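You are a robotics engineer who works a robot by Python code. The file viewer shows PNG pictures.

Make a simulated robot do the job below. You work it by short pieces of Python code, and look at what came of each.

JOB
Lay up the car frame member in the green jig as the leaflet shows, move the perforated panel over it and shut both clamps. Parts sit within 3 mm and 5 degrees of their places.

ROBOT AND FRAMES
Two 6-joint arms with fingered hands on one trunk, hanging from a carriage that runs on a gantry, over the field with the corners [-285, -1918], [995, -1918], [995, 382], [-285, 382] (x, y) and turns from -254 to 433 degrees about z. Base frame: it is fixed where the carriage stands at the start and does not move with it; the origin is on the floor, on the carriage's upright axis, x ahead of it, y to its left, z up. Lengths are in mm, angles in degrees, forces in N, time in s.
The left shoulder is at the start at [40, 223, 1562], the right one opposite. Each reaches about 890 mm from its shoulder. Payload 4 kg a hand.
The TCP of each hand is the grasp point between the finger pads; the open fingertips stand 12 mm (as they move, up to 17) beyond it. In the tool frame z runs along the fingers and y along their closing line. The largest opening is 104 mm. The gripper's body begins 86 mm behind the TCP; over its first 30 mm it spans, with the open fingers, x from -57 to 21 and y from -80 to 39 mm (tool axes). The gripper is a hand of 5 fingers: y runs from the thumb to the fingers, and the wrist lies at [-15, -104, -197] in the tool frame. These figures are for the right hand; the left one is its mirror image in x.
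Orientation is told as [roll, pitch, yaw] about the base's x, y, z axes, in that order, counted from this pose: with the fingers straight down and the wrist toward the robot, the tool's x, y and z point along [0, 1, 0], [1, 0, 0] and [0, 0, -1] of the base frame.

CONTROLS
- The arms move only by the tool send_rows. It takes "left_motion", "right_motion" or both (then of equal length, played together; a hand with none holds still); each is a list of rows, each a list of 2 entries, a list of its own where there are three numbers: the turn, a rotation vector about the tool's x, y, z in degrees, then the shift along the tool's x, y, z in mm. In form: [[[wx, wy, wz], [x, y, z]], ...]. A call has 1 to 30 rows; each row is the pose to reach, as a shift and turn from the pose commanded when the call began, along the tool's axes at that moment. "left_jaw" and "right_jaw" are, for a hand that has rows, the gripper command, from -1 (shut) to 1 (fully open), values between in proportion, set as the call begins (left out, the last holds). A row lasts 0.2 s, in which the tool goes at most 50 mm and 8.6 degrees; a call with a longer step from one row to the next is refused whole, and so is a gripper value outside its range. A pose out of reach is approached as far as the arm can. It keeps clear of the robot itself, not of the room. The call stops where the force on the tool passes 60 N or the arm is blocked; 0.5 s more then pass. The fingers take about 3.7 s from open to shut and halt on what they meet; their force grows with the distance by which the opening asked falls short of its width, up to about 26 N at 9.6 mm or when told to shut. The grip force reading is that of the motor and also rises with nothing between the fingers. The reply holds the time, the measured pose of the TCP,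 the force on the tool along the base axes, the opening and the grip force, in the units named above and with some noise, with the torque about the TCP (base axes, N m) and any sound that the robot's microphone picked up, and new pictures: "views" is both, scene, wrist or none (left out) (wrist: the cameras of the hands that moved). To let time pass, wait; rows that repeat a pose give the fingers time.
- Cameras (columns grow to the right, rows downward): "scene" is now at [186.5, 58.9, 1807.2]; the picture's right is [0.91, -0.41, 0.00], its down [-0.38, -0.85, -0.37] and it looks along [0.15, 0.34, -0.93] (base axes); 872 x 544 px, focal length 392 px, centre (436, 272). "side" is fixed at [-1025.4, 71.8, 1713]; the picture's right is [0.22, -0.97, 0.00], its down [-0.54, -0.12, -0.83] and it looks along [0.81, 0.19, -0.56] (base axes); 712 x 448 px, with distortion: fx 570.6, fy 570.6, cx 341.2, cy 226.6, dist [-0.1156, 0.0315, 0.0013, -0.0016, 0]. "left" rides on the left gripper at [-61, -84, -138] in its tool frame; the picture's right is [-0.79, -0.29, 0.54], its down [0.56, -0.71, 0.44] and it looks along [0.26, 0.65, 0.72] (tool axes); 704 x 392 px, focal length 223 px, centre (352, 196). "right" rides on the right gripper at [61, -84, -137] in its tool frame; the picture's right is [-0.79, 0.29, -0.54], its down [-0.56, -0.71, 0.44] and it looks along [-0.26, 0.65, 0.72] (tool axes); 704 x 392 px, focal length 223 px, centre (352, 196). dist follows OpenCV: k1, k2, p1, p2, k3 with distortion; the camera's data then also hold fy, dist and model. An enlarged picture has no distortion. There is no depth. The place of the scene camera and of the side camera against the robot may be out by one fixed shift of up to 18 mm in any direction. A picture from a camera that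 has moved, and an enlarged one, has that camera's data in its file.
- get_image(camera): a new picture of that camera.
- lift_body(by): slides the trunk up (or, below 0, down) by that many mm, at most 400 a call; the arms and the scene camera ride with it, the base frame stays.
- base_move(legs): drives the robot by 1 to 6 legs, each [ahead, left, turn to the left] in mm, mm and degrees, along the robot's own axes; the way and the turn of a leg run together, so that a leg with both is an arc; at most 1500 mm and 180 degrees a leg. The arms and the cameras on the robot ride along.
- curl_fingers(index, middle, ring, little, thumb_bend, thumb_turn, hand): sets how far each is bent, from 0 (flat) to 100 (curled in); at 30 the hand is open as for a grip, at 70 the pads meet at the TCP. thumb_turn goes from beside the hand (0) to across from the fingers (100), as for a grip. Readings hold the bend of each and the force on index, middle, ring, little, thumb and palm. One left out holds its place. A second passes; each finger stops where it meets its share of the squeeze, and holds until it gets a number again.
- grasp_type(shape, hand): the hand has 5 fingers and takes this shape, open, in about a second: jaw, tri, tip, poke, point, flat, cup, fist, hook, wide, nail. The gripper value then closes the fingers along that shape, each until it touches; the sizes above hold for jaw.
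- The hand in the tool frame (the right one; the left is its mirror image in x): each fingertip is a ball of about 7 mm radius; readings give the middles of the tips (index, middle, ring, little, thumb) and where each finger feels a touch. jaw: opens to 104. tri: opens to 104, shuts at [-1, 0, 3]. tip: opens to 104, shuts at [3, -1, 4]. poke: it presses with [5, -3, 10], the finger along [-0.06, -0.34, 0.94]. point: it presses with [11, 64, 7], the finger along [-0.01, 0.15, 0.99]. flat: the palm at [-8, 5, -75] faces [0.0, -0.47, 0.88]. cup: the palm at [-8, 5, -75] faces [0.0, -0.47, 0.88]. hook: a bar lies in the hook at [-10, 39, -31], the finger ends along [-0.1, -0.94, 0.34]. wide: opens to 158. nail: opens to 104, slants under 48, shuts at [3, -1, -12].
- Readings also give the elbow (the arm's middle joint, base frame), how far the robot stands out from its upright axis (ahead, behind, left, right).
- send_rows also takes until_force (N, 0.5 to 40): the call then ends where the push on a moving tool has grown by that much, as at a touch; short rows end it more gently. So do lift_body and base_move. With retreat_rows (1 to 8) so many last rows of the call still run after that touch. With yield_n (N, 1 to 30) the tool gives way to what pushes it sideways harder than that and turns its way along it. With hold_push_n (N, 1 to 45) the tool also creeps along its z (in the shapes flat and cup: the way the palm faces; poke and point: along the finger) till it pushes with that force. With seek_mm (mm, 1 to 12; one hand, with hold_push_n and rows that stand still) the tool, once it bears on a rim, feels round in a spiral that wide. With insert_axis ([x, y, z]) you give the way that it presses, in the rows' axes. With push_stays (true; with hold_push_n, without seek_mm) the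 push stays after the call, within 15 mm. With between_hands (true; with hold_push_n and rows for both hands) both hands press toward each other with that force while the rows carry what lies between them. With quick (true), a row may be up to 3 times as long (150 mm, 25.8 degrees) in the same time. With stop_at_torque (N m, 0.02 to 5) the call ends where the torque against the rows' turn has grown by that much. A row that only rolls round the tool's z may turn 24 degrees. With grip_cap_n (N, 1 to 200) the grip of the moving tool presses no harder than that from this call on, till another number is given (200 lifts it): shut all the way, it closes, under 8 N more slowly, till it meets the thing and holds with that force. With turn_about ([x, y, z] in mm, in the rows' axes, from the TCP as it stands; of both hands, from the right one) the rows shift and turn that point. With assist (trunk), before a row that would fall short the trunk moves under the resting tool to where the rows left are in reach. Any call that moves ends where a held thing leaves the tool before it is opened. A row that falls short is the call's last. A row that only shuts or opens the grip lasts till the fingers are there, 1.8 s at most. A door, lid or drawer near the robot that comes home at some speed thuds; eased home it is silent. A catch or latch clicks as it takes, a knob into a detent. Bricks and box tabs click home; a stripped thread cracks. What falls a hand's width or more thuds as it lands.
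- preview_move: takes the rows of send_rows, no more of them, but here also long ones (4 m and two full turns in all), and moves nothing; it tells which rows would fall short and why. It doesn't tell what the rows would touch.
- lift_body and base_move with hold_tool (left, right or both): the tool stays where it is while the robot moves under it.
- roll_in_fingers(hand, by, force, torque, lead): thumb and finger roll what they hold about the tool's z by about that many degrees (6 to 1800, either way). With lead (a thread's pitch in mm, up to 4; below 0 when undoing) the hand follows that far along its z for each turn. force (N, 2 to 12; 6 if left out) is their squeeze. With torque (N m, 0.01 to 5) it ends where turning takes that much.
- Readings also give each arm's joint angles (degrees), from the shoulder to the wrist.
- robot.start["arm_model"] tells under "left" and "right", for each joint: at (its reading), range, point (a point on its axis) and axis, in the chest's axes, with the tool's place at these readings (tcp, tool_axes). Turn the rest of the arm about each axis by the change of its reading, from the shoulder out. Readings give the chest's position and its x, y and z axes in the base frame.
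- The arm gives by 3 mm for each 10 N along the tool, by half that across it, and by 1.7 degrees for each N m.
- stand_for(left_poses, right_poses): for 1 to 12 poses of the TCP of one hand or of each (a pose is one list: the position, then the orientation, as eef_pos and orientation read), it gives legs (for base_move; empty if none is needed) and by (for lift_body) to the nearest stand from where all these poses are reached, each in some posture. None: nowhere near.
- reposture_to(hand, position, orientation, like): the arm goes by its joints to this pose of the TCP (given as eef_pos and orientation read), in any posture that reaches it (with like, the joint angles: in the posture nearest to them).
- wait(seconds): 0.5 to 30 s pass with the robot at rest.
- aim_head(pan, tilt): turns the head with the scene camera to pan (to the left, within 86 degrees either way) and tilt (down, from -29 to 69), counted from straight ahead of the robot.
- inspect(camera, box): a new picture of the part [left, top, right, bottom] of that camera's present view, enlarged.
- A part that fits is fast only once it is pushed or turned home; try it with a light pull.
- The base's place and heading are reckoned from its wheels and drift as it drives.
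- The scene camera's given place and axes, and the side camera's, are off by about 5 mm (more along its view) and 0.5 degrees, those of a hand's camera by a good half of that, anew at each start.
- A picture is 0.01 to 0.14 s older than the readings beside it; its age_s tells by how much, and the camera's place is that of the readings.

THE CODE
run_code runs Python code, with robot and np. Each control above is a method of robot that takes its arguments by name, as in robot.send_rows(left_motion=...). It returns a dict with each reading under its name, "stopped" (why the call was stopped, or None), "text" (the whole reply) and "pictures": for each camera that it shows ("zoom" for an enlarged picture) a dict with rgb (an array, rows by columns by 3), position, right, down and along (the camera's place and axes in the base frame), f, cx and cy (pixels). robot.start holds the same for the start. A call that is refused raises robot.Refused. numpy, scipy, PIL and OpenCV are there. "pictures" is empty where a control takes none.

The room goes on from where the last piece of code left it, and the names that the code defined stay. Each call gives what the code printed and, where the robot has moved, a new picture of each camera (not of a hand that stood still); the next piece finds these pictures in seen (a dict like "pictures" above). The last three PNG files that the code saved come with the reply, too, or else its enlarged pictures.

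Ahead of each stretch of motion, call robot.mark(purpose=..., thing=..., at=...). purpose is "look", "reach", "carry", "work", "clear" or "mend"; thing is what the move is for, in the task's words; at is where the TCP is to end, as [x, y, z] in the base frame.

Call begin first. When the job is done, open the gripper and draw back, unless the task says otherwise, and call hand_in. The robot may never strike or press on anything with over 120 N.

Request:
begin()

```text
The code runs in /workdir/runs/start0.
time_s: 0.0
left_eef_pos: [298.6, 393.2, 1082.0]
left_orientation: [0.0, 0.0, 0.0]
left_ft_force: [-0.3, -0.2, 0.1]
left_moment: [-0.01, 0.03, 0.0]
left_grip_width: 103.7
left_grasp_force: 0.0
left_shape: jaw
left_bend: [30.0, 30.0, 30.0, 30.0, 30.0, 98.0]
left_finger forces: [0.0, 0.0, 0.0, 0.0, 0.1, 0.0]
left_fingertips: [[-11.1, 58.5, 2.7], [10.4, 59.6, 4.0], [31.2, 59.3, 0.3], [54.9, 54.4, -17.7], [0.0, -58.5, 1.6]]
left_joint angles: [-43.5, 44.6, 0.0, 125.2, 9.9, -42.4, 36.8]
left_elbow: [-107.4, 464.4, 1361.7]
right_eef_pos: [621.5, 40.4, 981.4]
right_orientation: [0.1, -0.1, 0.0]
right_ft_force: [-0.2, 0.1, 0.8]
right_moment: [-0.02, 0.03, -0.01]
right_grip_width: 103.8
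right_grasp_force: 0.0
right_shape: jaw
right_bend: [30.0, 30.0, 30.0, 30.0, 30.0, 98.0]
right_finger forces: [0.0, 0.1, 0.1, 0.0, 0.0, 0.1]
right_fingertips: [[11.1, 58.2, 3.2], [-9.9, 59.2, 4.2], [-30.9, 58.8, 0.5], [-55.3, 54.6, -17.6], [0.0, -59.0, 2.0]]
right_joint angles: [40.4, -17.7, 0.0, 27.1, 147.9, 35.0, -151.7]
right_elbow: [275.1, -119.6, 1331.0]
trunk travel left (down, up): [-735.0, 65.0]
robot x, y, heading: [-1.1, -1.5, 0.1]
stands out: [697.0, 182.0, 544.0, 293.0]
chest position: [-0.2, -0.5, 1562.9]
chest axes: [[1.0, 0.0, 0.0], [0.0, 1.0, 0.0], [0.0, 0.0, 1.0]]
head pan, tilt: [65.8, 68.3]
at 0 s; pictures: scene, right, left, side
```

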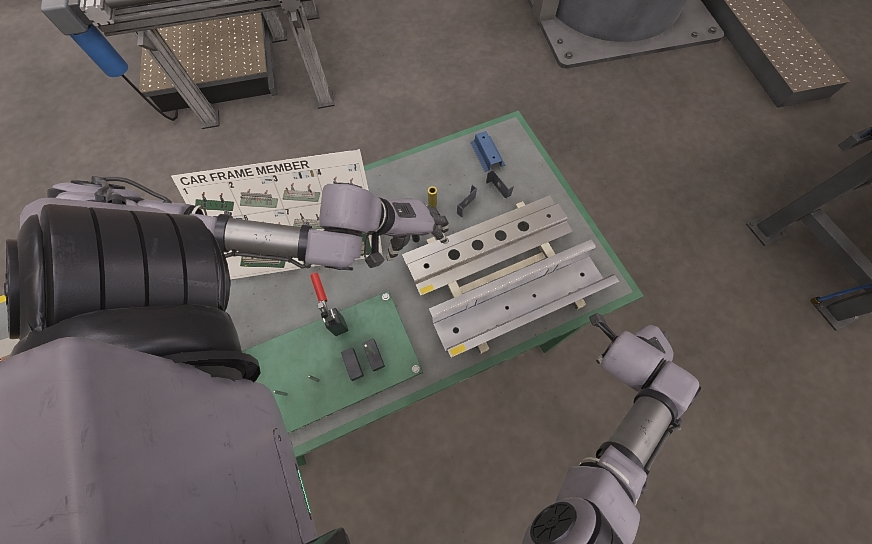

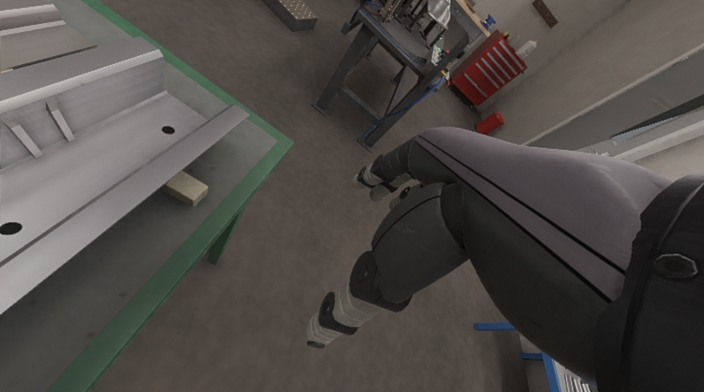

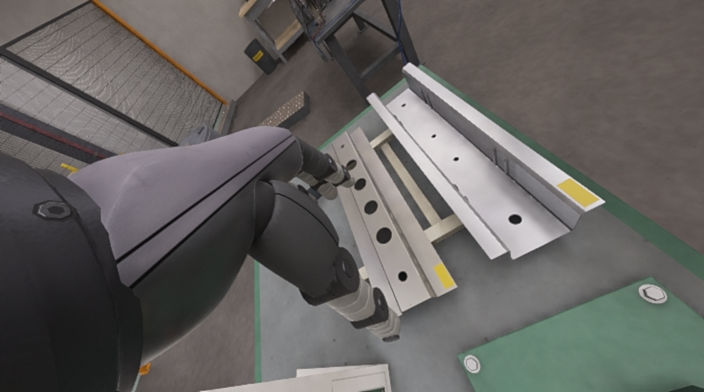

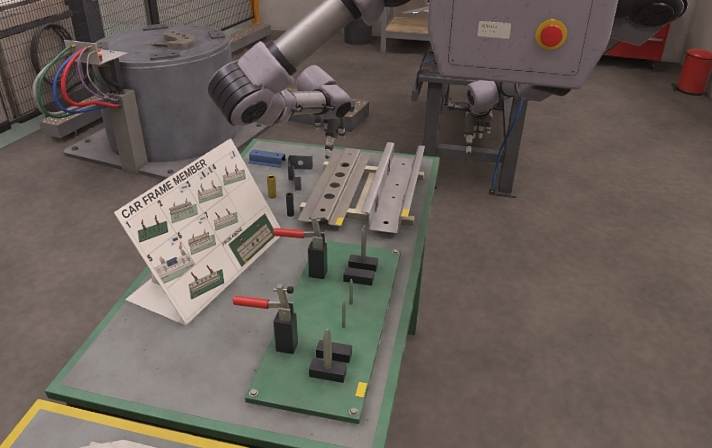

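```python
from PIL import Image
import json
print(robot.start.keys())
for k,v in robot.start['pictures'].items():
    print(k,{a:(b if a!='rgb' else b.shape) for a,b in v.items()})
print(robot.start['arm_model'])
r=robot.inspect(camera='side',box=[105,130,295,330])
print(r['pictures']['zoom']['rgb'].shape)
r=robot.inspect(camera='scene',box=[165,140,385,290])
r=robot.inspect(camera='scene',box=[390,110,650,370])
```

```text
dict_keys(['stopped', 'text', 'time_s', 'left_eef_pos', 'left_orientation', 'left_ft_force', 'left_moment', 'left_grip_width', 'left_grasp_force', 'left_shape', 'left_bend', 'left_finger forces', 'left_fingertips', 'left_joint angles', 'left_elbow', 'right_eef_pos', 'right_orientation', 'right_ft_force', 'right_moment', 'right_grip_width', 'right_grasp_force', 'right_shape', 'right_bend', 'right_finger forces', 'right_fingertips', 'right_joint angles', 'right_elbow', 'trunk travel left (down, up)', 'robot x, y, heading', 'stands out', 'chest position', 'chest axes', 'head pan, tilt', 'pictures', 'arm_model'])
scene {'position': array([ 186.5,   58.9, 1807.2]), 'right': array([ 0.9118, -0.4107,  0.    ]), 'down': array([-0.3815, -0.847 , -0.3701]), 'along': array([ 0.152 ,  0.3375, -0.929 ]), 'f': 391.5, 'cx': 436.0, 'cy': 272.0, 'age_s': 0.043, 'rgb': (544, 872, 3)}
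right {'position': array([ 538. ,  100. , 1118.6]), 'right': array([ 0.288 , -0.7885,  0.5434]), 'down': array([-0.7051, -0.5585, -0.4368]), 'along': array([ 0.648 , -0.2574, -0.7169]), 'f': 223.0, 'cx': 352.0, 'cy': 196.0, 'age_s': 0.046, 'rgb': (392, 704, 3)}
left {'position': array([ 215.3,  331.5, 1219.9]), 'right': array([-0.2896, -0.789 , -0.5418]), 'down': array([-0.705 ,  0.5587, -0.4368]), 'along': array([ 0.6473,  0.2555, -0.7182]), 'f': 223.0, 'cx': 352.0, 'cy': 196.0, 'age_s': 0.045, 'rgb': (392, 704, 3)}
side {'position': array([-1025.4,    71.8,  1713. ]), 'right': array([ 0.2246, -0.9744,  0.    ]), 'down': array([-0.542 , -0.1249, -0.831 ]), 'along': array([ 0.8098,  0.1867, -0.5562]), 'f': 570.6, 'cx': 341.2, 'cy': 226.6, 'fy': 570.6, 'dist': array([-0.1156,  0.0315,  0.0013, -0.0016,  0.    ]), 'model': 'radial', 'age_s': 0.065, 'rgb': (448, 712, 3)}
{'left': {'at': [-43.5, 44.61, 0.0, 125.24, 9.94, -42.42, 36.84], 'range': [[-66.0, 170.0], [-23.0, 147.0], [0.0, 0.0], [2.0, 144.0], [-164.0, 164.0], [-115.0, 115.0], [-172.0, 172.0]], 'point': [[40.0, 152.3, 0.0], [40.0, 223.0, 0.0], [-10.6, 295.5, -53.3], [-106.7, 464.7, -198.5], [-19.6, 442.0, -249.4], [194.2, 406.9, -282.4], [227.3, 406.9, -326.3]], 'axis': [[0.0, -1.0, 0.0], [0.7253, 0.0, -0.6884], [0.0, 0.0, 0.0], [-0.4834, -0.7119, -0.5094], [-0.8752, 0.4052, 0.2643], [-0.4793, -0.8002, -0.3604], [-0.6019, 0.0009, 0.7985]], 'slides': [False, False, False, False, False, False, False], 'tcp': [298.6, 391.7, -479.6], 'tool_axes': [[0.0006, 1.0, -0.0006], [1.0, -0.0006, 0.0001], [0.0001, -0.0006, -1.0]]}, 'right': {'at': [40.42, -17.73, 0.0, 27.13, 147.93, 34.99, -151.72], 'range': [[-66.0, 170.0], [-23.0, 147.0], [0.0, 0.0], [2.0, 144.0], [-164.0, 164.0], [-115.0, 115.0], [-172.0, 172.0]], 'point': [[40.0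, -152.4, 0.0], [40.0, -223.0, 0.0], [103.8, -191.6, -74.9], [275.6, -118.2, -229.9], [352.2, -87.2, -292.0], [516.9, 24.8, -383.3], [550.1, 24.8, -427.2]], 'axis': [[0.0, -1.0, 0.0], [-0.7614, 0.0, -0.6483], [0.0, 0.0, 0.0], [0.1974, -0.9525, -0.2318], [0.8968, 0.271, -0.3498], [-0.3775, 0.8809, -0.2855], [0.6024, -0.0005, -0.7982]], 'slides': [False, False, False, False, False, False, False], 'tcp': [621.5, 39.7, -580.5], 'tool_axes': [[0.0008, 1.0, -0.0001], [1.0, -0.0008, 0.0007], [0.0007, -0.0001, -1.0]]}}
(449, 712, 3)
at 0 s; pictures: 002_zoom.png, 003_zoom.png, 004_zoom.png
```

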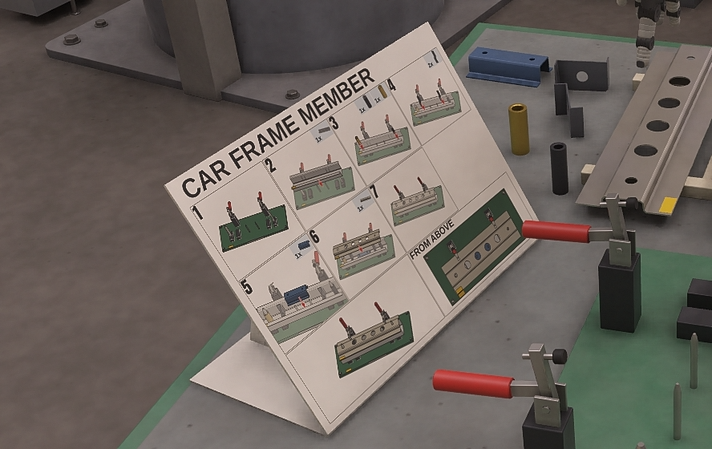

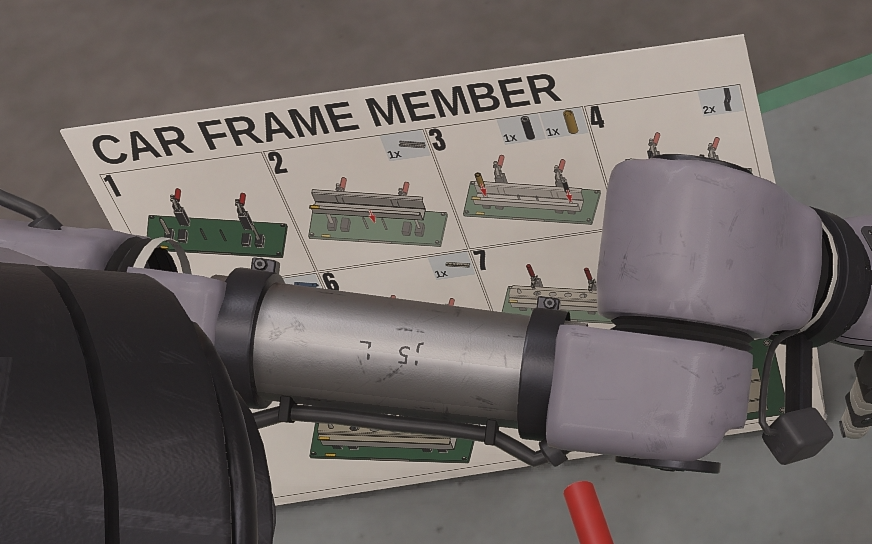

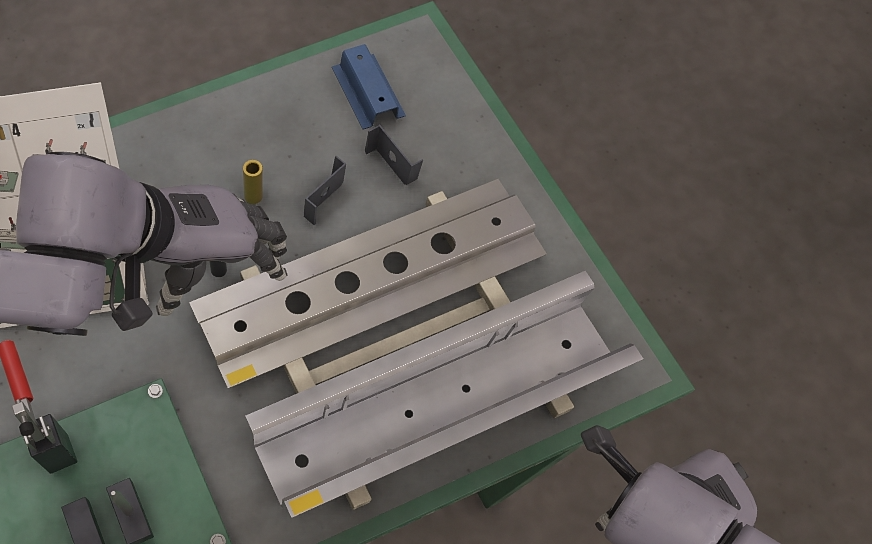

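```python
def zoom(cam,box,name=None):
    r=robot.inspect(camera=cam,box=list(box)); p=r['pictures']['zoom']
    if name: Image.fromarray(p['rgb']).save(name)
    return p
a=zoom('side',[115,180,215,255],'a.png')
b=zoom('side',[180,140,280,215],'b.png')
c=zoom('side',[140,215,260,305],'c.png')
```

```text
at 0 s; pictures: a.png, b.png, c.png
```

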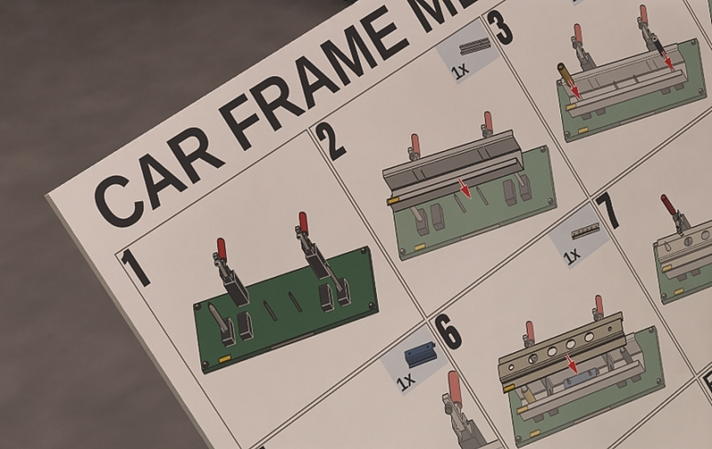

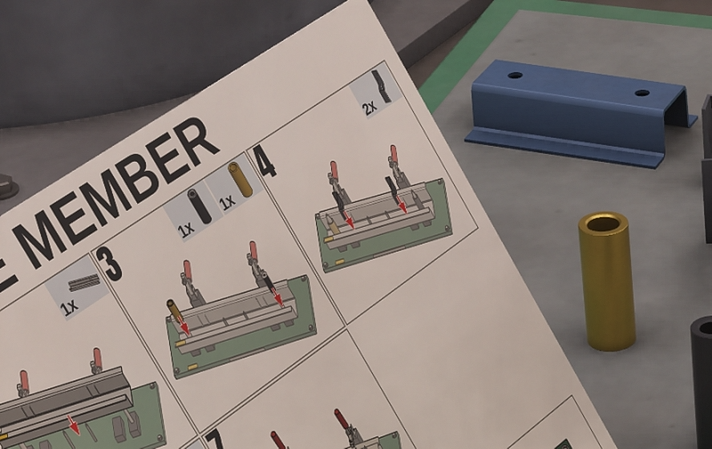

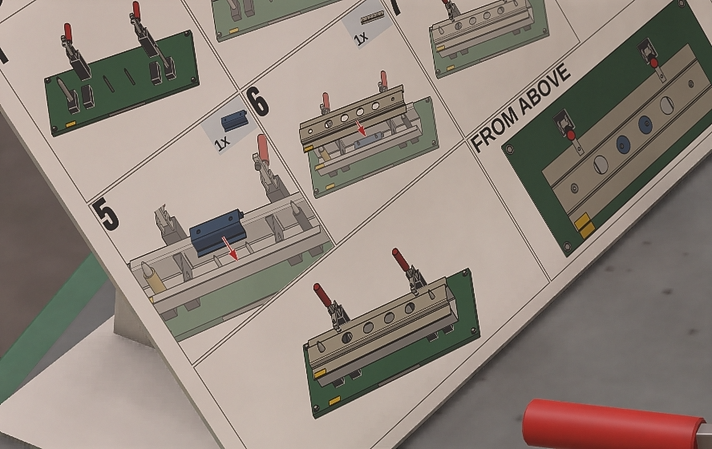

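```python
a=zoom('scene',[225,165,325,215],'a.png')
b=zoom('side',[225,210,425,430],'b.png')
c=zoom('side',[240,135,440,245],'c.png')
```

```text
at 0 s; pictures: a.png, b.png, c.png
```

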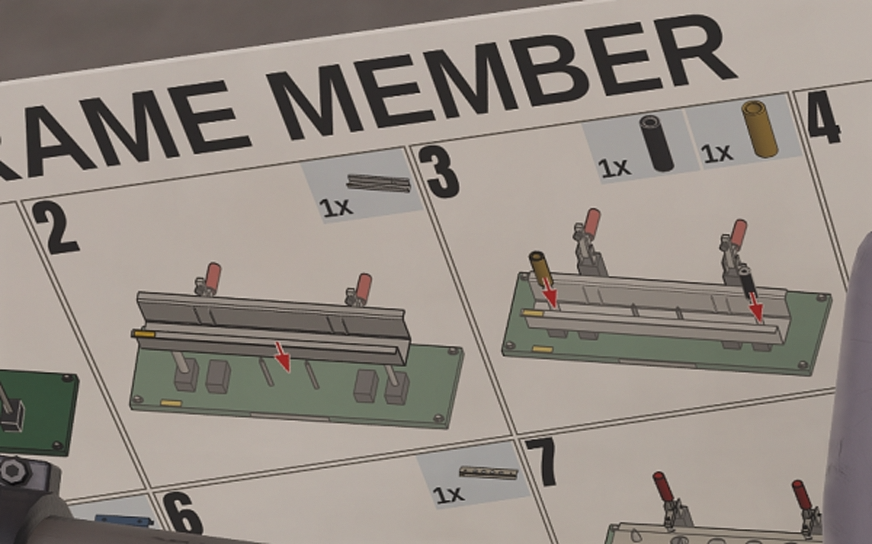

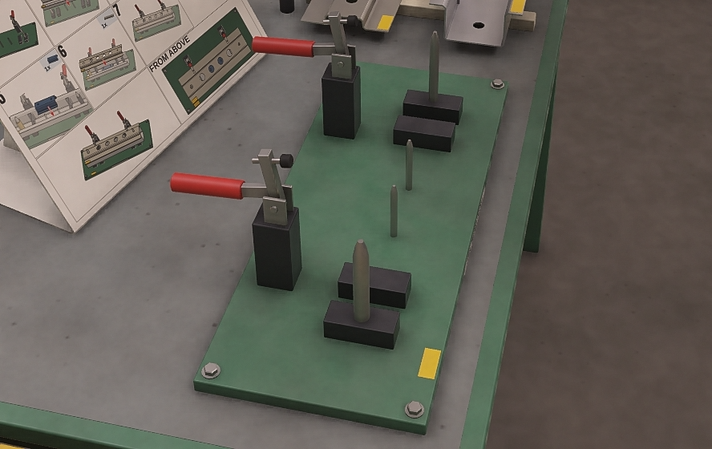

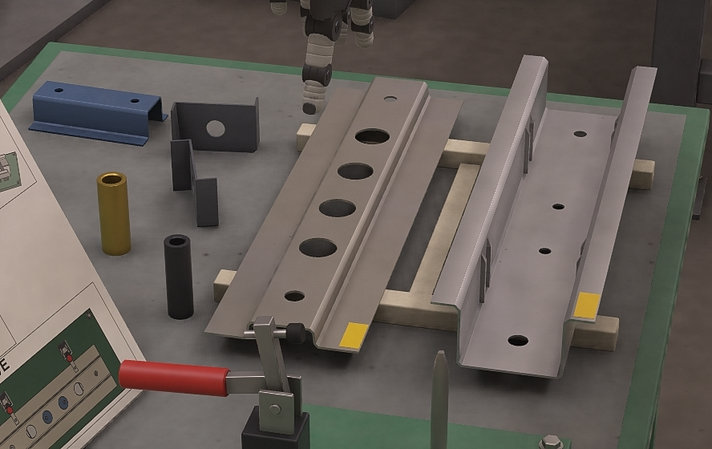

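```python
import cv2
from scipy.spatial.transform import Rotation as Rot
np.set_printoptions(precision=2,suppress=True,linewidth=150)
def camR(p): return np.array([p['right'],p['down'],p['along']],float).T
def ray(p,u,v):
    fy=p.get('fy',p['f'])
    if p.get('dist') is not None:
        K=np.array([[p['f'],0,p['cx']],[0,fy,p['cy']],[0,0,1.]])
        x,y=cv2.undistortPoints(np.array([[[u,v]]],float),K,np.array(p['dist'],float))[0,0]
    else: x,y=(u-p['cx'])/p['f'],(v-p['cy'])/fy
    d=camR(p)@np.array([x,y,1.]); return np.array(p['position'],float),d/np.linalg.norm(d)
def proj(p,X):
    X=np.atleast_2d(np.array(X,float)); c=(X-p['position'])@camR(p)
    x=c[:,0]/c[:,2]; y=c[:,1]/c[:,2]
    if p.get('dist') is not None:
        k1,k2,p1,p2,k3=p['dist']; r2=x*x+y*y; s=1+k1*r2+k2*r2**2+k3*r2**3
        x,y=x*s+2*p1*x*y+p2*(r2+2*x*x), y*s+p1*(r2+2*y*y)+2*p2*x*y
    return np.stack([p['cx']+p['f']*x,p['cy']+p.get('fy',p['f'])*y],1)
def onz(p,u,v,z):
    o,d=ray(p,u,v); return o+d*(z-o[2])/d[2]
def tri(*obs):
    A=np.zeros((3,3));b=np.zeros(3);rs=[]
    for p,u,v in obs:
        o,d=ray(p,u,v); M=np.eye(3)-np.outer(d,d); A+=M;b+=M@o; rs.append((M,o))
    X=np.linalg.solve(A,b); return X,[round(float(np.linalg.norm(M@(X-o))),1) for M,o in rs]
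S0=robot.start['pictures']
sc,sd,lf,rt=S0['scene'],S0['side'],S0['left'],S0['right']
print({k:v for k,v in c.items() if k!='rgb'})
print('bolt FR',tri((sc,415.5,369),(sd,396,252),(lf,653,293)))
print('bolt FR',tri((sc,415.5,369),(lf,653,293)))
print('bolt BR',tri((sc,386,296),(lf,472,363)))
print('chan hole L',tri((sc,456,330),(sd,384.5,223),(lf,515,219)))
print('chan hole R',tri((sc,582,274),(lf,403.5,105),(rt,168,130)))
print('panel hole L',tri((sc,426.5,265.5),(lf,402.5,276)))
print('table corner',tri((sc,643,296),(sd,439,157),(rt,293,141)))
print('gold top',tri((sc,432.5,190),(sd,271.5,177)))
```

```text
{'position': array([-1025.4,    71.8,  1713. ]), 'right': array([ 0.22, -0.97,  0.  ]), 'down': array([-0.54, -0.12, -0.83]), 'along': array([ 0.81,  0.19, -0.56]), 'f': 2016.9, 'cx': 359.7, 'cy': 354.9, 'age_s': 0.065}
bolt FR (array([198.31, 200.28, 818.09]), [3.9, 5.2, 8.6])
bolt FR (array([199.67, 200.1 , 838.67]), [4.0, 4.0])
bolt BR (array([201.83, 404.6 , 831.78]), [3.0, 3.0])
chan hole L (array([332.78, 249.67, 818.06]), [3.7, 9.0, 11.8])
chan hole R (array([694.48, 244.56, 851.16]), [4.1, 1.9, 3.0])
panel hole L (array([323.82, 422.08, 886.03]), [2.5, 2.5])
table corner (array([849.76, 137.33, 787.33]), [8.8, 6.0, 11.6])
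gold top (array([434.42, 631.39, 862.82]), [2.3, 2.3])
at 0 s; pictures: none, as the robot has not moved
```

```python
DB={}
def zoom(cam,box,name):
    r=robot.inspect(camera=cam,box=[float(b) for b in box]); p=r['pictures']['zoom']; p['cam']=cam
    DB[name]=p
    Image.fromarray(p['rgb']).save(name+'.png')
    return p
zoom('scene',[415,120,535,235],'s0_small')
zoom('scene',[395,240,515,365],'s0_Lends')
zoom('scene',[510,185,640,315],'s0_Rends')
print(DB['s0_small']['right'].tolist())
```

```text
[0.9118, -0.4107, 0.0]
at 0 s; pictures: s0_small.png, s0_Lends.png, s0_Rends.png
```

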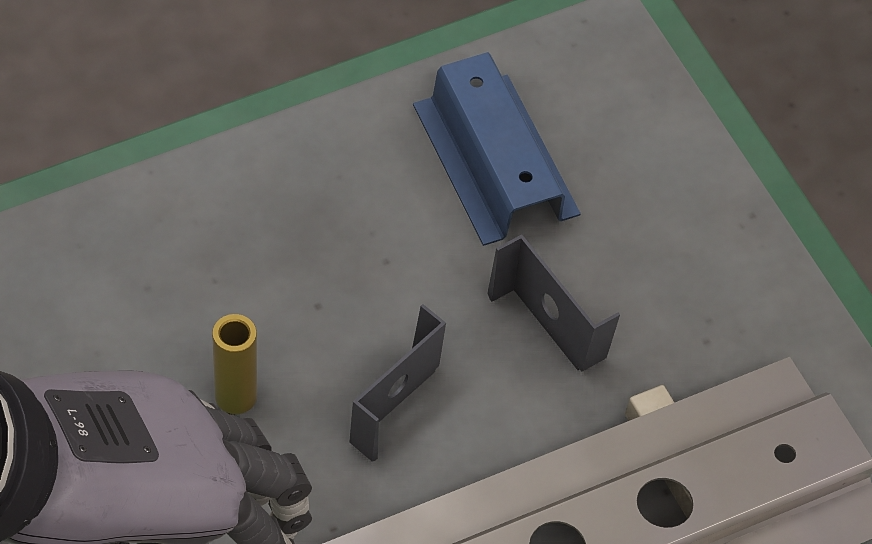

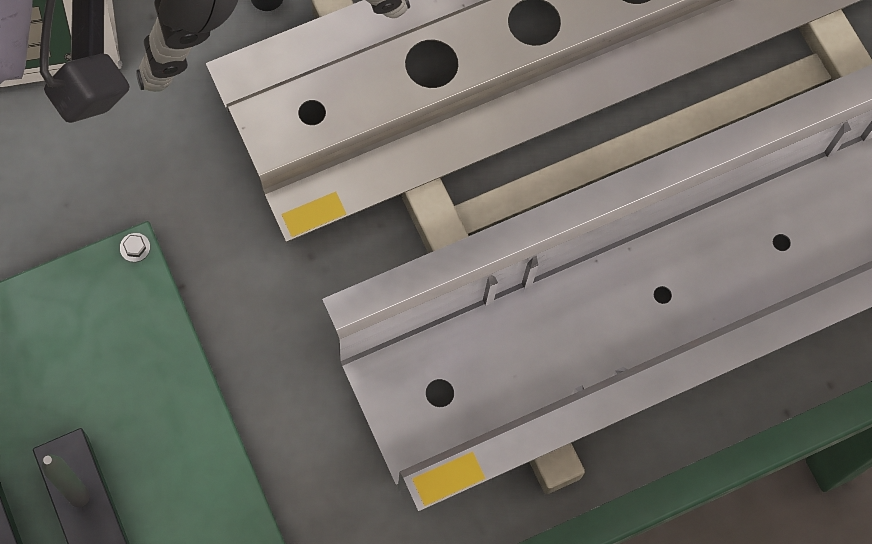

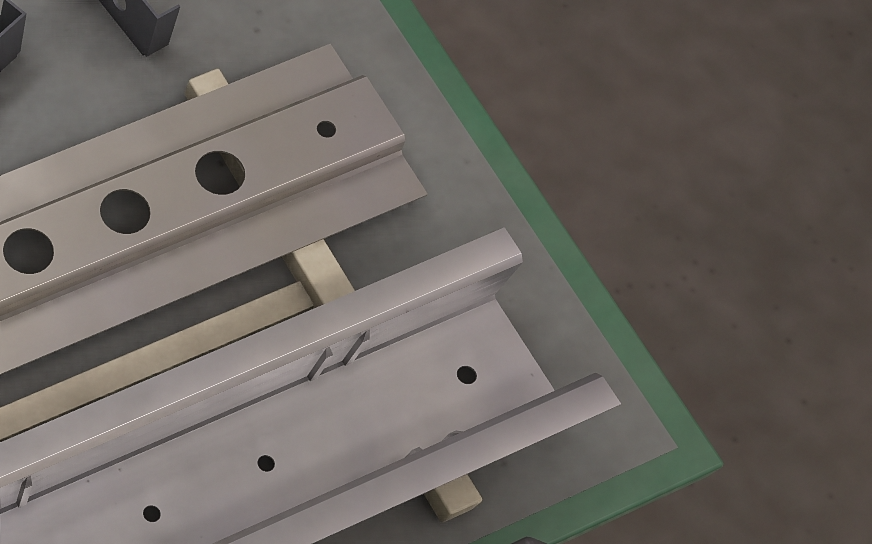

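```python
zoom('left',[420,120,620,280],'l0_chanL')
zoom('right',[0,20,260,250],'r0_chanR')
zoom('scene',[255,260,435,420],'s0_jig')
```

```text
at 0 s; pictures: l0_chanL.png, r0_chanR.png, s0_jig.png
```

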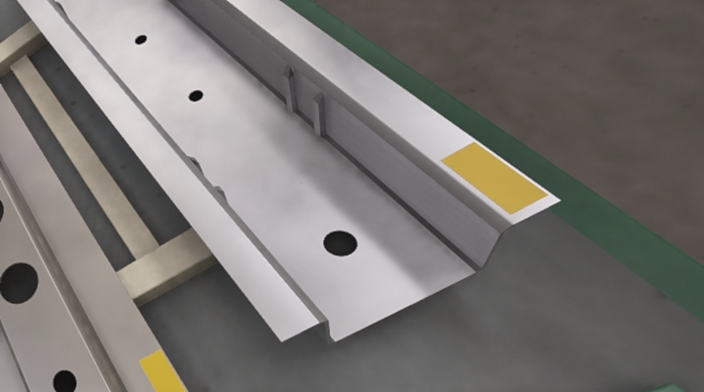

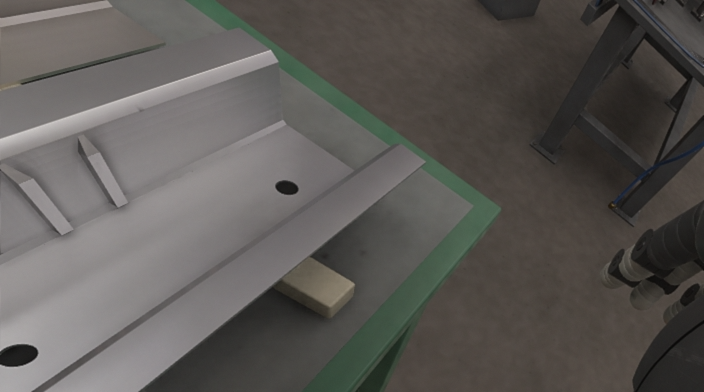

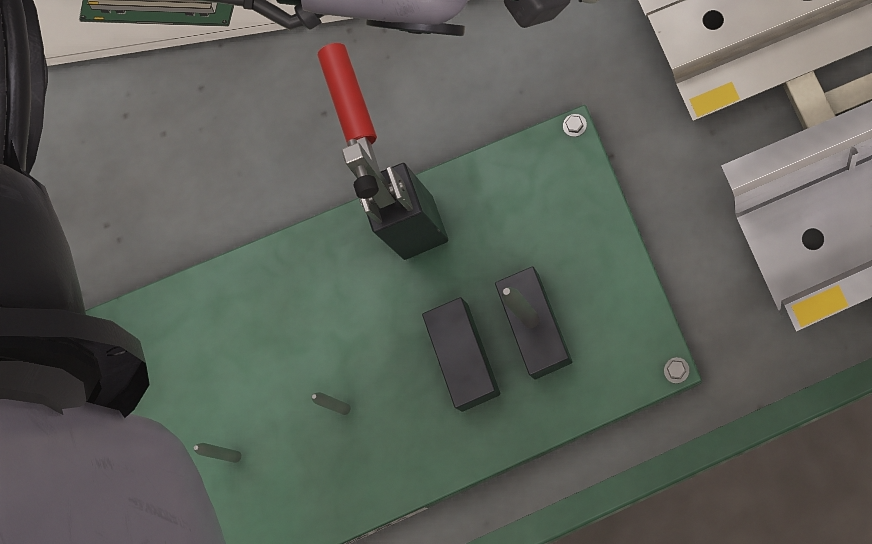

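```python
zoom('side',[228,275,358,385],'d0_clampL')
zoom('side',[268,212,388,300],'d0_clampR')
zoom('side',[292,165,422,240],'d0_ends')
```

```text
at 0 s; pictures: d0_clampL.png, d0_clampR.png, d0_ends.png
```

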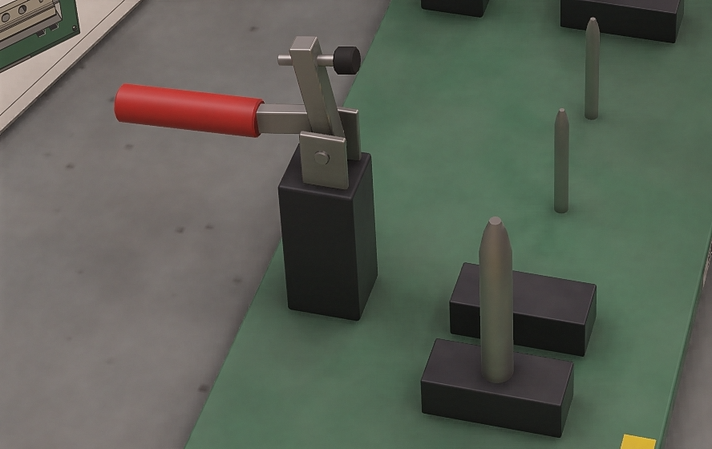

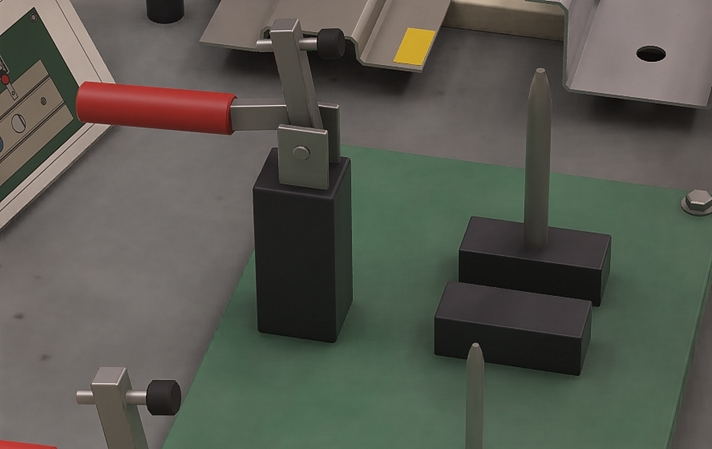

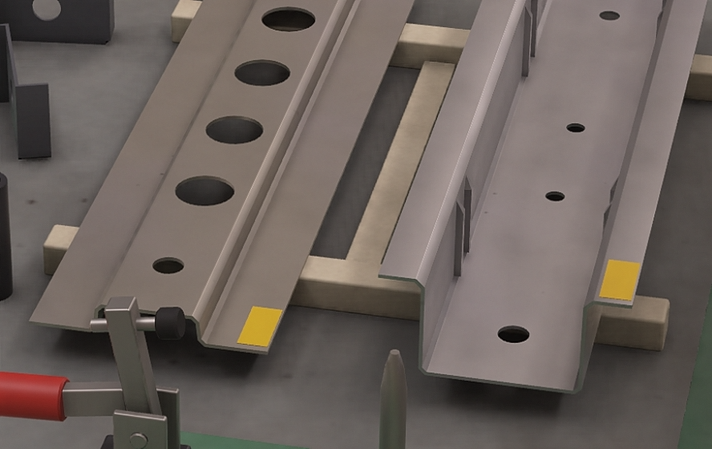

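```python
zoom('side',[225,143,345,220],'d0_small')
zoom('side',[325,135,445,210],'d0_far')
zoom('side',[240,350,380,430],'d0_near')
```

```text
at 0 s; pictures: d0_small.png, d0_far.png, d0_near.png
```

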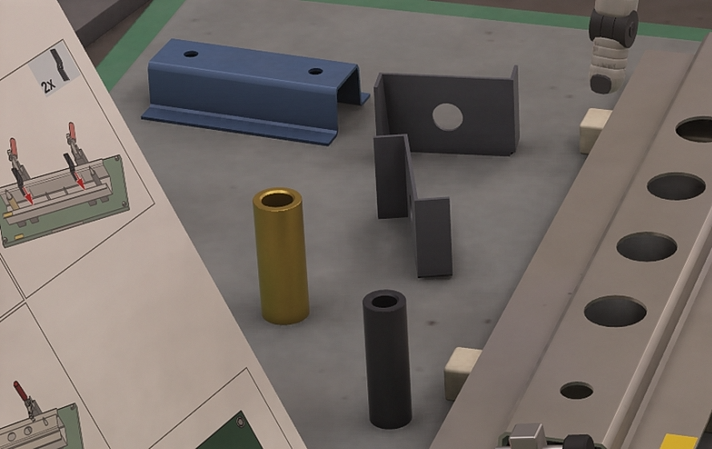

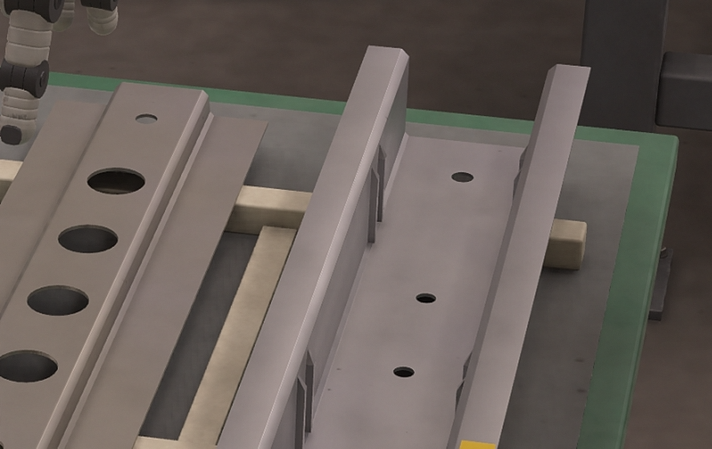

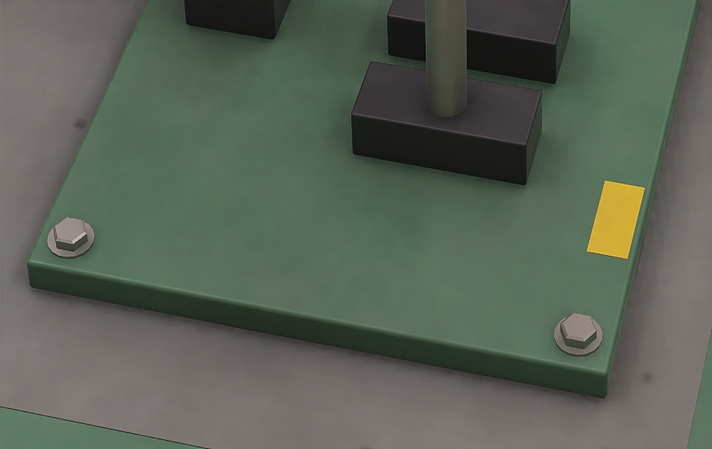

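```python
from scipy.optimize import least_squares
for k,n in (('scene','s0'),('side','d0'),('left','l0'),('right','r0')):
    DB[n]=dict(S0[k]); DB[n]['cam']=k
for n in DB: DB[n]['st']=0
OBS={}
def ob(pt,**kw):
    for k,v in kw.items(): OBS.setdefault(pt,{})[k]=v
ob('chL',s0_Lends=(440,393),l0_chanL=(340,243.5),d0_ends=(513.5,334))
ob('chm1',s0_Lends=(662.5,295),l0_chanL=(196,96),d0_ends=(555,196))
ob('chm2',s0_Lends=(781.5,242.5),l0_chanL=(141,39.5),d0_ends=(576,127.5),r0_chanR=(18,355))
ob('chR',s0_Rends=(466.5,375),r0_chanR=(287,187.5),d0_far=(462.5,177),l0=(403.5,105))
ob('chFL',s0_Lends=(418,511),l0_chanL=(560,201),d0_ends=(635,303))
ob('chBL',s0_Lends=(323,298),l0_chanL=(281,342),d0_ends=(379,276))
ob('chFR',s0_Rends=(621,403),r0_chanR=(426,161),d0_far=(590,67))
ob('chBR',s0_Rends=(504,228),r0_chanR=(240,28),d0_far=(368,45))
ob('pL',s0_Lends=(312,112.5),l0_chanL=(65,381),d0_ends=(168,265))
ob('p1',s0_Lends=(431.5,63.5),l0_chanL=(18,283),d0_ends=(204.5,190.5))
ob('pR',s0_Rends=(326,129),d0_far=(146,118.5))
ob('pFL',s0_Lends=(287,241),d0_ends=(268,351),l0=(457,288))
ob('pBL',s0_Lends=(206,64),d0_ends=(29,321))
ob('pFR',s0_Rends=(427,194),d0_far=(267,122),r0_chanR=(165,44))
ob('tabFR',s0_Rends=(677,448),r0_chanR=(473,206),d0_far=(639,145))
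ob('pinR',s0_jig=(506.5,291.5),d0_clampR=(541,70.5))
ob('pinm2',s0_jig=(315,396),d0_clampL=(593,19))
ob('pinm1',s0_jig=(196,447),d0_clampL=(562,110))
ob('boltFR',s0_jig=(677,369.5),d0_clampR=(699,197),l0=(653.5,292))
ob('boltBR',s0_jig=(574.5,124),l0=(472,363))
ob('gold',s0_small=(234.5,332),d0_small=(277.5,199))
ob('blueB',s0_small=(476.5,82),d0_small=(191,53.5))
ob('blueF',s0_small=(525.5,176.5),d0_small=(315.5,71))
ob('blkR_FL',s0_jig=(529,372),d0_clampR=(603,269))
ob('blkR_BL',s0_jig=(495,282),d0_clampR=(459,250))
ob('blkR_BR',s0_jig=(534,267),d0_clampR=(471,217))
CAMS=['scene','side','left','right']
CAL={c:np.zeros(6) for c in CAMS}; STN={0:np.zeros(3)}; STC={0:np.zeros(2)}; SHIFT=np.zeros(3)
def corr(p,cal=None,stn=None,world=True):
    cal=CAL if cal is None else cal; stn=STN if stn is None else stn
    k=cal[p['cam']]; R=camR(p); U,_,Vt=np.linalg.svd(R); R=U@Vt
    pos=np.array(p['position'],float)+R@k[3:]; R=R@Rot.from_rotvec(np.radians(k[:3])).as_matrix()
    if world and p['cam']!='side':
        s=stn.get(p['st'],np.zeros(3)); Rz=Rot.from_euler('z',s[2],degrees=True).as_matrix(); c=np.r_[STC.get(p['st'],np.zeros(2)),0]
        pos=Rz@(pos-c)+c+np.r_[s[:2],0]; R=Rz@R
    q=dict(p); q.update(position=pos,right=R[:,0],down=R[:,1],along=R[:,2]); return q
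PT={}
def BA(verbose=True):
    names=[n for n in OBS if len(OBS[n])>=2]
    X0=[tri(*[(corr(DB[k]),*uv) for k,uv in OBS[n].items()])[0] for n in names]
    sts=[s for s in STN if s!=0]
    def unpack(x):
        cal={c:x[6*i:6*i+6] for i,c in enumerate(CAMS)}
        stn={0:np.zeros(3)}; stn.update({s:x[24+3*i:27+3*i] for i,s in enumerate(sts)})
        return cal,stn,x[24+3*len(sts):].reshape(-1,3)
    used=sorted({k for n in names for k in OBS[n]})
    def res(x):
        cal,stn,X=unpack(x); r=[]
        C={k:corr(DB[k],cal,stn) for k in used}
        for n,P in zip(names,X):
            for k,uv in OBS[n].items():
                r+=list((proj(C[k],P)[0]-np.array(uv))/1.0)
        for c in CAMS:
            big=c in('scene','side')
            r+=list(cal[c][:3]/(0.4 if big else 0.22))+list(cal[c][3:]/(9 if big else 2))
        for s in sts: r+=list(stn[s]/np.array([8,8,1.]))
        return np.array(r)
    x0=np.r_[np.concatenate([CAL[c] for c in CAMS]),np.concatenate([STN[s] for s in sts]) if sts else [],np.ravel(X0)]
    s=least_squares(res,x0,loss='soft_l1',f_scale=1.5)
    cal,stn,X=unpack(s.x); CAL.update(cal); STN.update(stn)
    for n,P in zip(names,X):
        PT[n]=P
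        if verbose: print(n,P.round(1),{k:round(float(np.linalg.norm(proj(corr(DB[k]),P)[0]-uv)),1) for k,uv in OBS[n].items()})
    print(CAL,STN)
BA()
```

```text
chL [331.6 246.9 844.6] {'s0_Lends': 0.3, 'l0_chanL': 0.3, 'd0_ends': 0.4}
chm1 [476.3 246.5 845.2] {'s0_Lends': 0.1, 'l0_chanL': 0.1, 'd0_ends': 0.2}
chm2 [555.9 246.2 846. ] {'s0_Lends': 0.4, 'l0_chanL': 0.1, 'd0_ends': 0.4, 'r0_chanR': 0.2}
chR [700.8 245.8 846.4] {'s0_Rends': 0.1, 'r0_chanR': 0.2, 'd0_far': 0.2, 'l0': 0.2}
chFL [286.2 183.1 900.3] {'s0_Lends': 0.4, 'l0_chanL': 0.7, 'd0_ends': 1.8}
chBL [287.2 311.  897.9] {'s0_Lends': 1.3, 'l0_chanL': 0.4, 'd0_ends': 0.5}
chFR [746.3 182.5 900.8] {'s0_Rends': 0.3, 'r0_chanR': 0.6, 'd0_far': 0.2}
chBR [745.6 309.5 901.3] {'s0_Rends': 0.5, 'r0_chanR': 0.4, 'd0_far': 0.4}
pL [332.6 431.4 860.5] {'s0_Lends': 0.6, 'l0_chanL': 1.2, 'd0_ends': 0.5}
p1 [412.  431.4 860.9] {'s0_Lends': 0.3, 'l0_chanL': 0.7, 'd0_ends': 0.2}
pR [700.9 430.2 862.6] {'s0_Rends': 0.1, 'd0_far': 0.1}
pFL [287.6 367.7 844.3] {'s0_Lends': 0.3, 'd0_ends': 0.2, 'l0': 1.5}
pBL [287.5 495.  844.3] {'s0_Lends': 0.5, 'd0_ends': 0.4}
pFR [746.  366.8 845.6] {'s0_Rends': 0.3, 'd0_far': 0.5, 'r0_chanR': 0.9}
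tabFR [807.3 152.9 825.4] {'s0_Rends': 0.4, 'r0_chanR': 0.1, 'd0_far': 0.3}
pinR [121.6 272.7 962.8] {'s0_jig': 0.0, 'd0_clampR': 0.0}
pinm2 [-22.3 273.4 908. ] {'s0_jig': 0.3, 'd0_clampL': 0.3}
pinm1 [-102.5  273.7  908.1] {'s0_jig': 0.0, 'd0_clampL': 0.0}
boltFR [203.2 201.5 843.6] {'s0_jig': 0.5, 'd0_clampR': 1.0, 'l0': 1.0}
boltBR [203.7 402.1 843.7] {'s0_jig': 0.2, 'l0': 0.3}
gold [432.6 619.  892.7] {'s0_small': 0.5, 'd0_small': 0.5}
blueB [662.  752.4 854.8] {'s0_small': 0.1, 'd0_small': 0.1}
blueF [656.8 673.1 854.6] {'s0_small': 0.2, 'd0_small': 0.2}
blkR_FL [107.8 237.2 861.2] {'s0_jig': 2.7, 'd0_clampR': 1.3}
blkR_BL [108.  308.5 860.5] {'s0_jig': 0.2, 'd0_clampR': 0.1}
blkR_BR [137.3 308.3 859.7] {'s0_jig': 1.3, 'd0_clampR': 0.8}
{'scene': array([ 0.12, -0.01, -0.17,  5.04, -2.36, -2.7 ]), 'side': array([ 0.62,  0.37, -0.02, -3.15, -6.56,  2.92]), 'left': array([-0.12,  0.03, -0.06, -0.44,  0.3 , -0.4 ]), 'right': array([0.07, 0.  , 0.04, 0.03, 0.76, 0.58])} {0: array([0., 0., 0.])}
at 0 s; pictures: none, as the robot has not moved
```

```python
def C(n,world=True): return corr(DB[n],world=world)
def onx(p,u,v,x):
    o,d=ray(p,u,v); return o+d*(x-o[0])/d[0]
def ony(p,u,v,y):
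    o,d=ray(p,u,v); return o+d*(y-o[1])/d[1]
print('channel section')
for uv in [(379,276),(417,279),(424,287),(423,368),(427,372),(574,390),(580,386),(584,305),(593,300),(635,303),(420,372),(500,385)]: print(uv,onx(C('d0_ends'),*uv,286.5))
print('panel section')
for uv in [(29,321),(88,329),(96,310),(103,304),(190,316),(198,323),(200,340),(206,344),(268,351)]: print(uv,onx(C('d0_ends'),*uv,287.3))
print('clamp R')
print('handle end',tri((C('s0_jig'),331,49),(C('d0_clampR'),80,102)))
print('handle start',tri((C('s0_jig'),361,139),(C('d0_clampR'),234,114)))
print('pad',tri((C('s0_jig'),366,186),(C('d0_clampR'),331,43)))
print('armtop',tri((C('s0_jig'),353,153),(C('d0_clampR'),286,25)))
print('post FL bottom',tri((C('s0_jig'),405,259),(C('d0_clampR'),335,342)))
print('post FR bottom',tri((C('s0_jig'),447,241),(C('d0_clampR'),353,301)))
print('post FR top',tri((C('s0_jig'),406,163),(C('d0_clampR'),351,158)))
print('pinL',onx(C('d0_clampL'),495.5,220.5,-247.3))
print('trunk bottom',onx(C('d0'),500,85,-182),onx(C('d0'),500,85,-120))
print('leaflet',tri((C('s0'),172,175),(C('d0'),114,211)),tri((C('s0'),360,150),(C('d0'),231.5,139)))
AM=robot.start['arm_model']
def FK(h,q,full=False):
    m=AM[h]; R=np.eye(3); t=np.zeros(3); pts=[]
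    for i in range(7):
        a=np.array(m['axis'][i]); p=np.array(m['point'][i]); pts.append(R@p+t)
        if np.linalg.norm(a)<.5: continue
        Ri=Rot.from_rotvec(a/np.linalg.norm(a)*np.radians(q[i]-m['at'][i])).as_matrix()
        t=R@(p-Ri@p)+t; R=R@Ri
    P=R@np.array(m['tcp'])+t; T=R@np.array(m['tool_axes']).T
    return (P,T,pts) if full else (P,T)
R0=np.array([[0,1,0],[1,0,0],[0,0,-1.]]).T
def Rori(o): return Rot.from_euler('xyz',o,degrees=True).as_matrix()@R0
def oriR(R): return Rot.from_matrix(R@R0.T).as_euler('xyz',degrees=True)
def IK(h,P,R,q0,chest):
    # chest=(x,y,z,heading)
    Rz=Rot.from_euler('z',chest[3],degrees=True).as_matrix(); Pc=Rz.T@(np.array(P,float)-chest[:3]); Rc=Rz.T@R
    idx=[0,1,3,4,5,6]; rg=np.array(AM[h]['range'])[idx]
    def f(x):
        q=np.zeros(7); q[idx]=x; p,T=FK(h,q); return np.r_[p-Pc,np.degrees(Rot.from_matrix(T@Rc.T).as_rotvec())*3]
    s=least_squares(f,np.clip(np.array(q0,float)[idx],rg[:,0]+.1,rg[:,1]-.1),bounds=(rg[:,0],rg[:,1]))
    q=np.zeros(7); q[idx]=s.x; return q,float(np.linalg.norm(s.fun))
qn=[0,10,0,90,0,-40,0]
for z in (1562,1480,1400):
  for ah in (300,380,460,540):
    q,e=IK('right',[185,ah,895],Rori([0,0,90]),qn,np.array([0,0,z,90.])); q2,e2=IK('right',[185,ah,1040],Rori([0,0,90]),q,np.array([0,0,z,90.]))
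    print(z,ah,q.round(0),round(e,1),q2.round(0),round(e2,1))
```

```text
channel section
(379, 276) [286.5  310.59 898.2 ]
(417, 279) [286.5  291.3  899.13]
(424, 287) [286.5  287.62 894.95]
(423, 368) [286.5  286.6  846.63]
(427, 372) [286.5  284.47 844.51]
(574, 390) [286.5  209.26 844.83]
(580, 386) [286.5  206.39 847.69]
(584, 305) [286.5  207.23 895.75]
(593, 300) [286.5  202.97 899.27]
(635, 303) [286.5  182.24 900.47]
(420, 372) [286.5  288.07 843.97]
(500, 385) [286.5  246.85 842.22]
panel section
(29, 321) [287.3  495.12 844.47]
(88, 329) [287.3  463.28 844.12]
(96, 310) [287.3  458.65 856.45]
(103, 304) [287.3  454.79 860.66]
(190, 316) [287.3  408.59 859.95]
(198, 323) [287.3  404.4  856.29]
(200, 340) [287.3  403.43 846.04]
(206, 344) [287.3  400.26 844.05]
(268, 351) [287.3  367.51 844.55]
clamp R
handle end (array([ 67.52, 485.46, 947.95]), [0.1, 0.1])
handle start (array([ 67.15, 410.39, 953.43]), [1.3, 1.3])
pad (array([ 67.07, 361.64, 999.59]), [0.2, 0.2])
armtop (array([  67.29,  382.94, 1006.21]), [0.3, 0.3])
post FL bottom (array([ 51.2 , 357.58, 837.99]), [0.1, 0.1])
post FR bottom (array([ 84.08, 357.1 , 838.58]), [0.4, 0.4])
post FR top (array([ 86.86, 374.  , 928.84]), [17.6, 17.6])
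pinL [-247.3   274.23  961.39]
trunk bottom [-182.     23.55 1440.33] [-120.     19.65 1419.87]
leaflet (array([-128.21,  772.28, 1086.08]), [0.2, 0.2]) (array([ 274.92,  665.84, 1085.15]), [1.3, 1.3])
1562 300 [-25. -13.   0.  91. -13. -29.  -0.] 0.0 [-31. -23.   0. 123. -10. -55. -16.] 2.9
1562 380 [-13. -12.   0.  82. -14. -32.   3.] 0.0 [-17. -20.   0. 113. -14. -59.  -9.] 0.0
1562 460 [  0. -10.   0.  69. -15. -33.   7.] 0.0 [ -4. -16.   0. 101. -14. -60.  -4.] 0.0
1562 540 [ 16.  -9.   0.  49. -17. -28.  12.] 0.0 [  9. -13.   0.  86. -13. -59.   1.] 0.0
1480 300 [-30. -19.   0. 110. -11. -43.  -9.] 0.0 [-28. -23.   0. 138.  -6. -73. -18.] 18.1
1480 380 [-17. -16.   0. 101. -13. -48.  -4.] 0.0 [-13. -23.   0. 127. -13. -75. -14.] 7.3
1480 460 [ -4. -13.   0.  89. -13. -49.   0.] 0.0 [ -1. -20.   0. 114. -16. -75.  -8.] 0.0
1480 540 [ 10. -11.   0.  74. -13. -47.   4.] 0.0 [ 12. -15.   0.  99. -14. -73.  -2.] 0.0
1400 300 [-30. -23.   0. 126.  -8. -58. -17.] 6.5 [-13. -23.   0. 144. -11. -99. -17.] 36.2
1400 380 [-17. -21.   0. 116. -14. -62. -10.] 0.0 [ -5. -23.   0. 137. -13. -94. -16.] 17.5
1400 460 [ -3. -17.   0. 104. -14. -63.  -5.] 0.0 [  6. -23.   0. 122. -19. -90. -12.] 2.5
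1400 540 [ 10. -13.   0.  89. -13. -62.   0.] 0.0 [ 17. -17.   0. 107. -16. -86.  -5.] 0.0
at 0 s; pictures: none, as the robot has not moved
```

```python
def show(r,hands=('left','right'),tips=False):
    print('t',r['time_s'],'stopped',r['stopped'],'base',r['robot x, y, heading'],'chest',r['chest position'])
    for h in hands:
        print(' ',h,'pos',r[h+'_eef_pos'],'ori',r[h+'_orientation'],'F',r[h+'_ft_force'],'M',r[h+'_moment'],'w',r[h+'_grip_width'],'g',r[h+'_grasp_force'])
        print('    ff',r[h+'_finger forces'],'bend',r[h+'_bend'],'q',r[h+'_joint angles'])
        if tips: print('    tips',np.array(r[h+'_fingertips']).tolist())
    base=set(robot.start.keys())
    for k in r:
        if k not in base: print('  *',k,r[k])
robot.mark(purpose='reach',thing='frame member channel',at=[476,401,981])
th=np.pi/2; V=np.array([[np.sin(th),-(1-np.cos(th))],[1-np.cos(th),np.sin(th)]])/th
al=np.linalg.solve(V,[517,-219])
r=robot.base_move(legs=[[float(al[0]),float(al[1]),89.9]]); show(r)
r=robot.aim_head(pan=0,tilt=65); print(r['text']); last=r
```

```text
t 4.4 stopped None base [512.2, -201.1, 92.9] chest [511.4, -203.2, 1560.8]
  left pos [105.2, 77.4, 1082.4] ori [0.1, 0.1, 92.7] F [0.0, 0.1, 0.9] M [0.0, -0.01, 0.05] w 103.8 g 0.1
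    ff [0.0, 0.0, 0.0, 0.0, 0.1, 0.0] bend [30.0, 30.0, 30.0, 30.0, 30.0, 98.0] q [-43.5, 44.6, 0.0, 125.2, 9.9, -42.4, 36.9]
  right pos [441.5, 416.3, 981.7] ori [-0.1, 0.1, 92.6] F [0.0, 0.0, 0.2] M [0.04, -0.04, 0.0] w 103.8 g 0.0
    ff [0.0, 0.1, 0.0, 0.0, 0.1, 0.0] bend [30.0, 30.0, 30.0, 30.0, 30.0, 98.0] q [40.4, -17.7, 0.0, 27.1, 147.9, 35.0, -151.7]
  * cut short leg 1
time_s: 6.2
left_eef_pos: [105.5, 77.5, 1082.4]
left_orientation: [0.1, 0.1, 92.7]
left_ft_force: [0.3, -0.2, 0.4]
left_moment: [0.0, 0.04, 0.0]
left_grip_width: 103.8
left_grasp_force: 0.1
left_shape: jaw
left_bend: [30.0, 30.0, 30.0, 30.0, 30.0, 98.0]
left_finger forces: [0.1, 0.1, 0.1, 0.0, 0.0, 0.0]
left_fingertips: [[-11.1, 58.5, 2.7], [10.4, 59.6, 4.0], [31.2, 59.3, 0.3], [54.9, 54.4, -17.7], [0.0, -58.5, 1.6]]
left_joint angles: [-43.5, 44.6, 0.0, 125.2, 9.9, -42.4, 36.8]
left_elbow: [52.1, -330.9, 1360.6]
right_eef_pos: [441.9, 416.5, 981.7]
right_orientation: [-0.1, 0.1, 92.6]
right_ft_force: [0.1, -0.6, -0.6]
right_moment: [-0.02, 0.04, -0.03]
right_grip_width: 103.8
right_grasp_force: 0.1
right_shape: jaw
right_bend: [30.0, 30.0, 30.0, 30.0, 30.0, 98.0]
right_finger forces: [0.0, 0.0, 0.1, 0.0, 0.1, 0.1]
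right_fingertips: [[11.1, 58.2, 3.2], [-9.9, 59.2, 4.2], [-30.9, 58.8, 0.5], [-55.3, 54.6, -17.6], [0.0, -59.0, 2.0]]
right_joint angles: [40.4, -17.7, 0.0, 27.1, 147.9, 35.0, -151.7]
right_elbow: [618.0, 77.3, 1330.0]
trunk travel left (down, up): [-735.0, 65.0]
robot x, y, heading: [512.3, -201.0, 92.9]
stands out: [697.0, 182.0, 544.0, 293.0]
chest position: [511.6, -203.1, 1560.8]
chest axes: [[-0.0484, 0.9988, 0.0], [-0.9988, -0.0484, 0.0], [0.0, 0.0, 1.0]]
head pan, tilt: [0.1, 64.9]
at 6 s; pictures: scene, right, left, side
```

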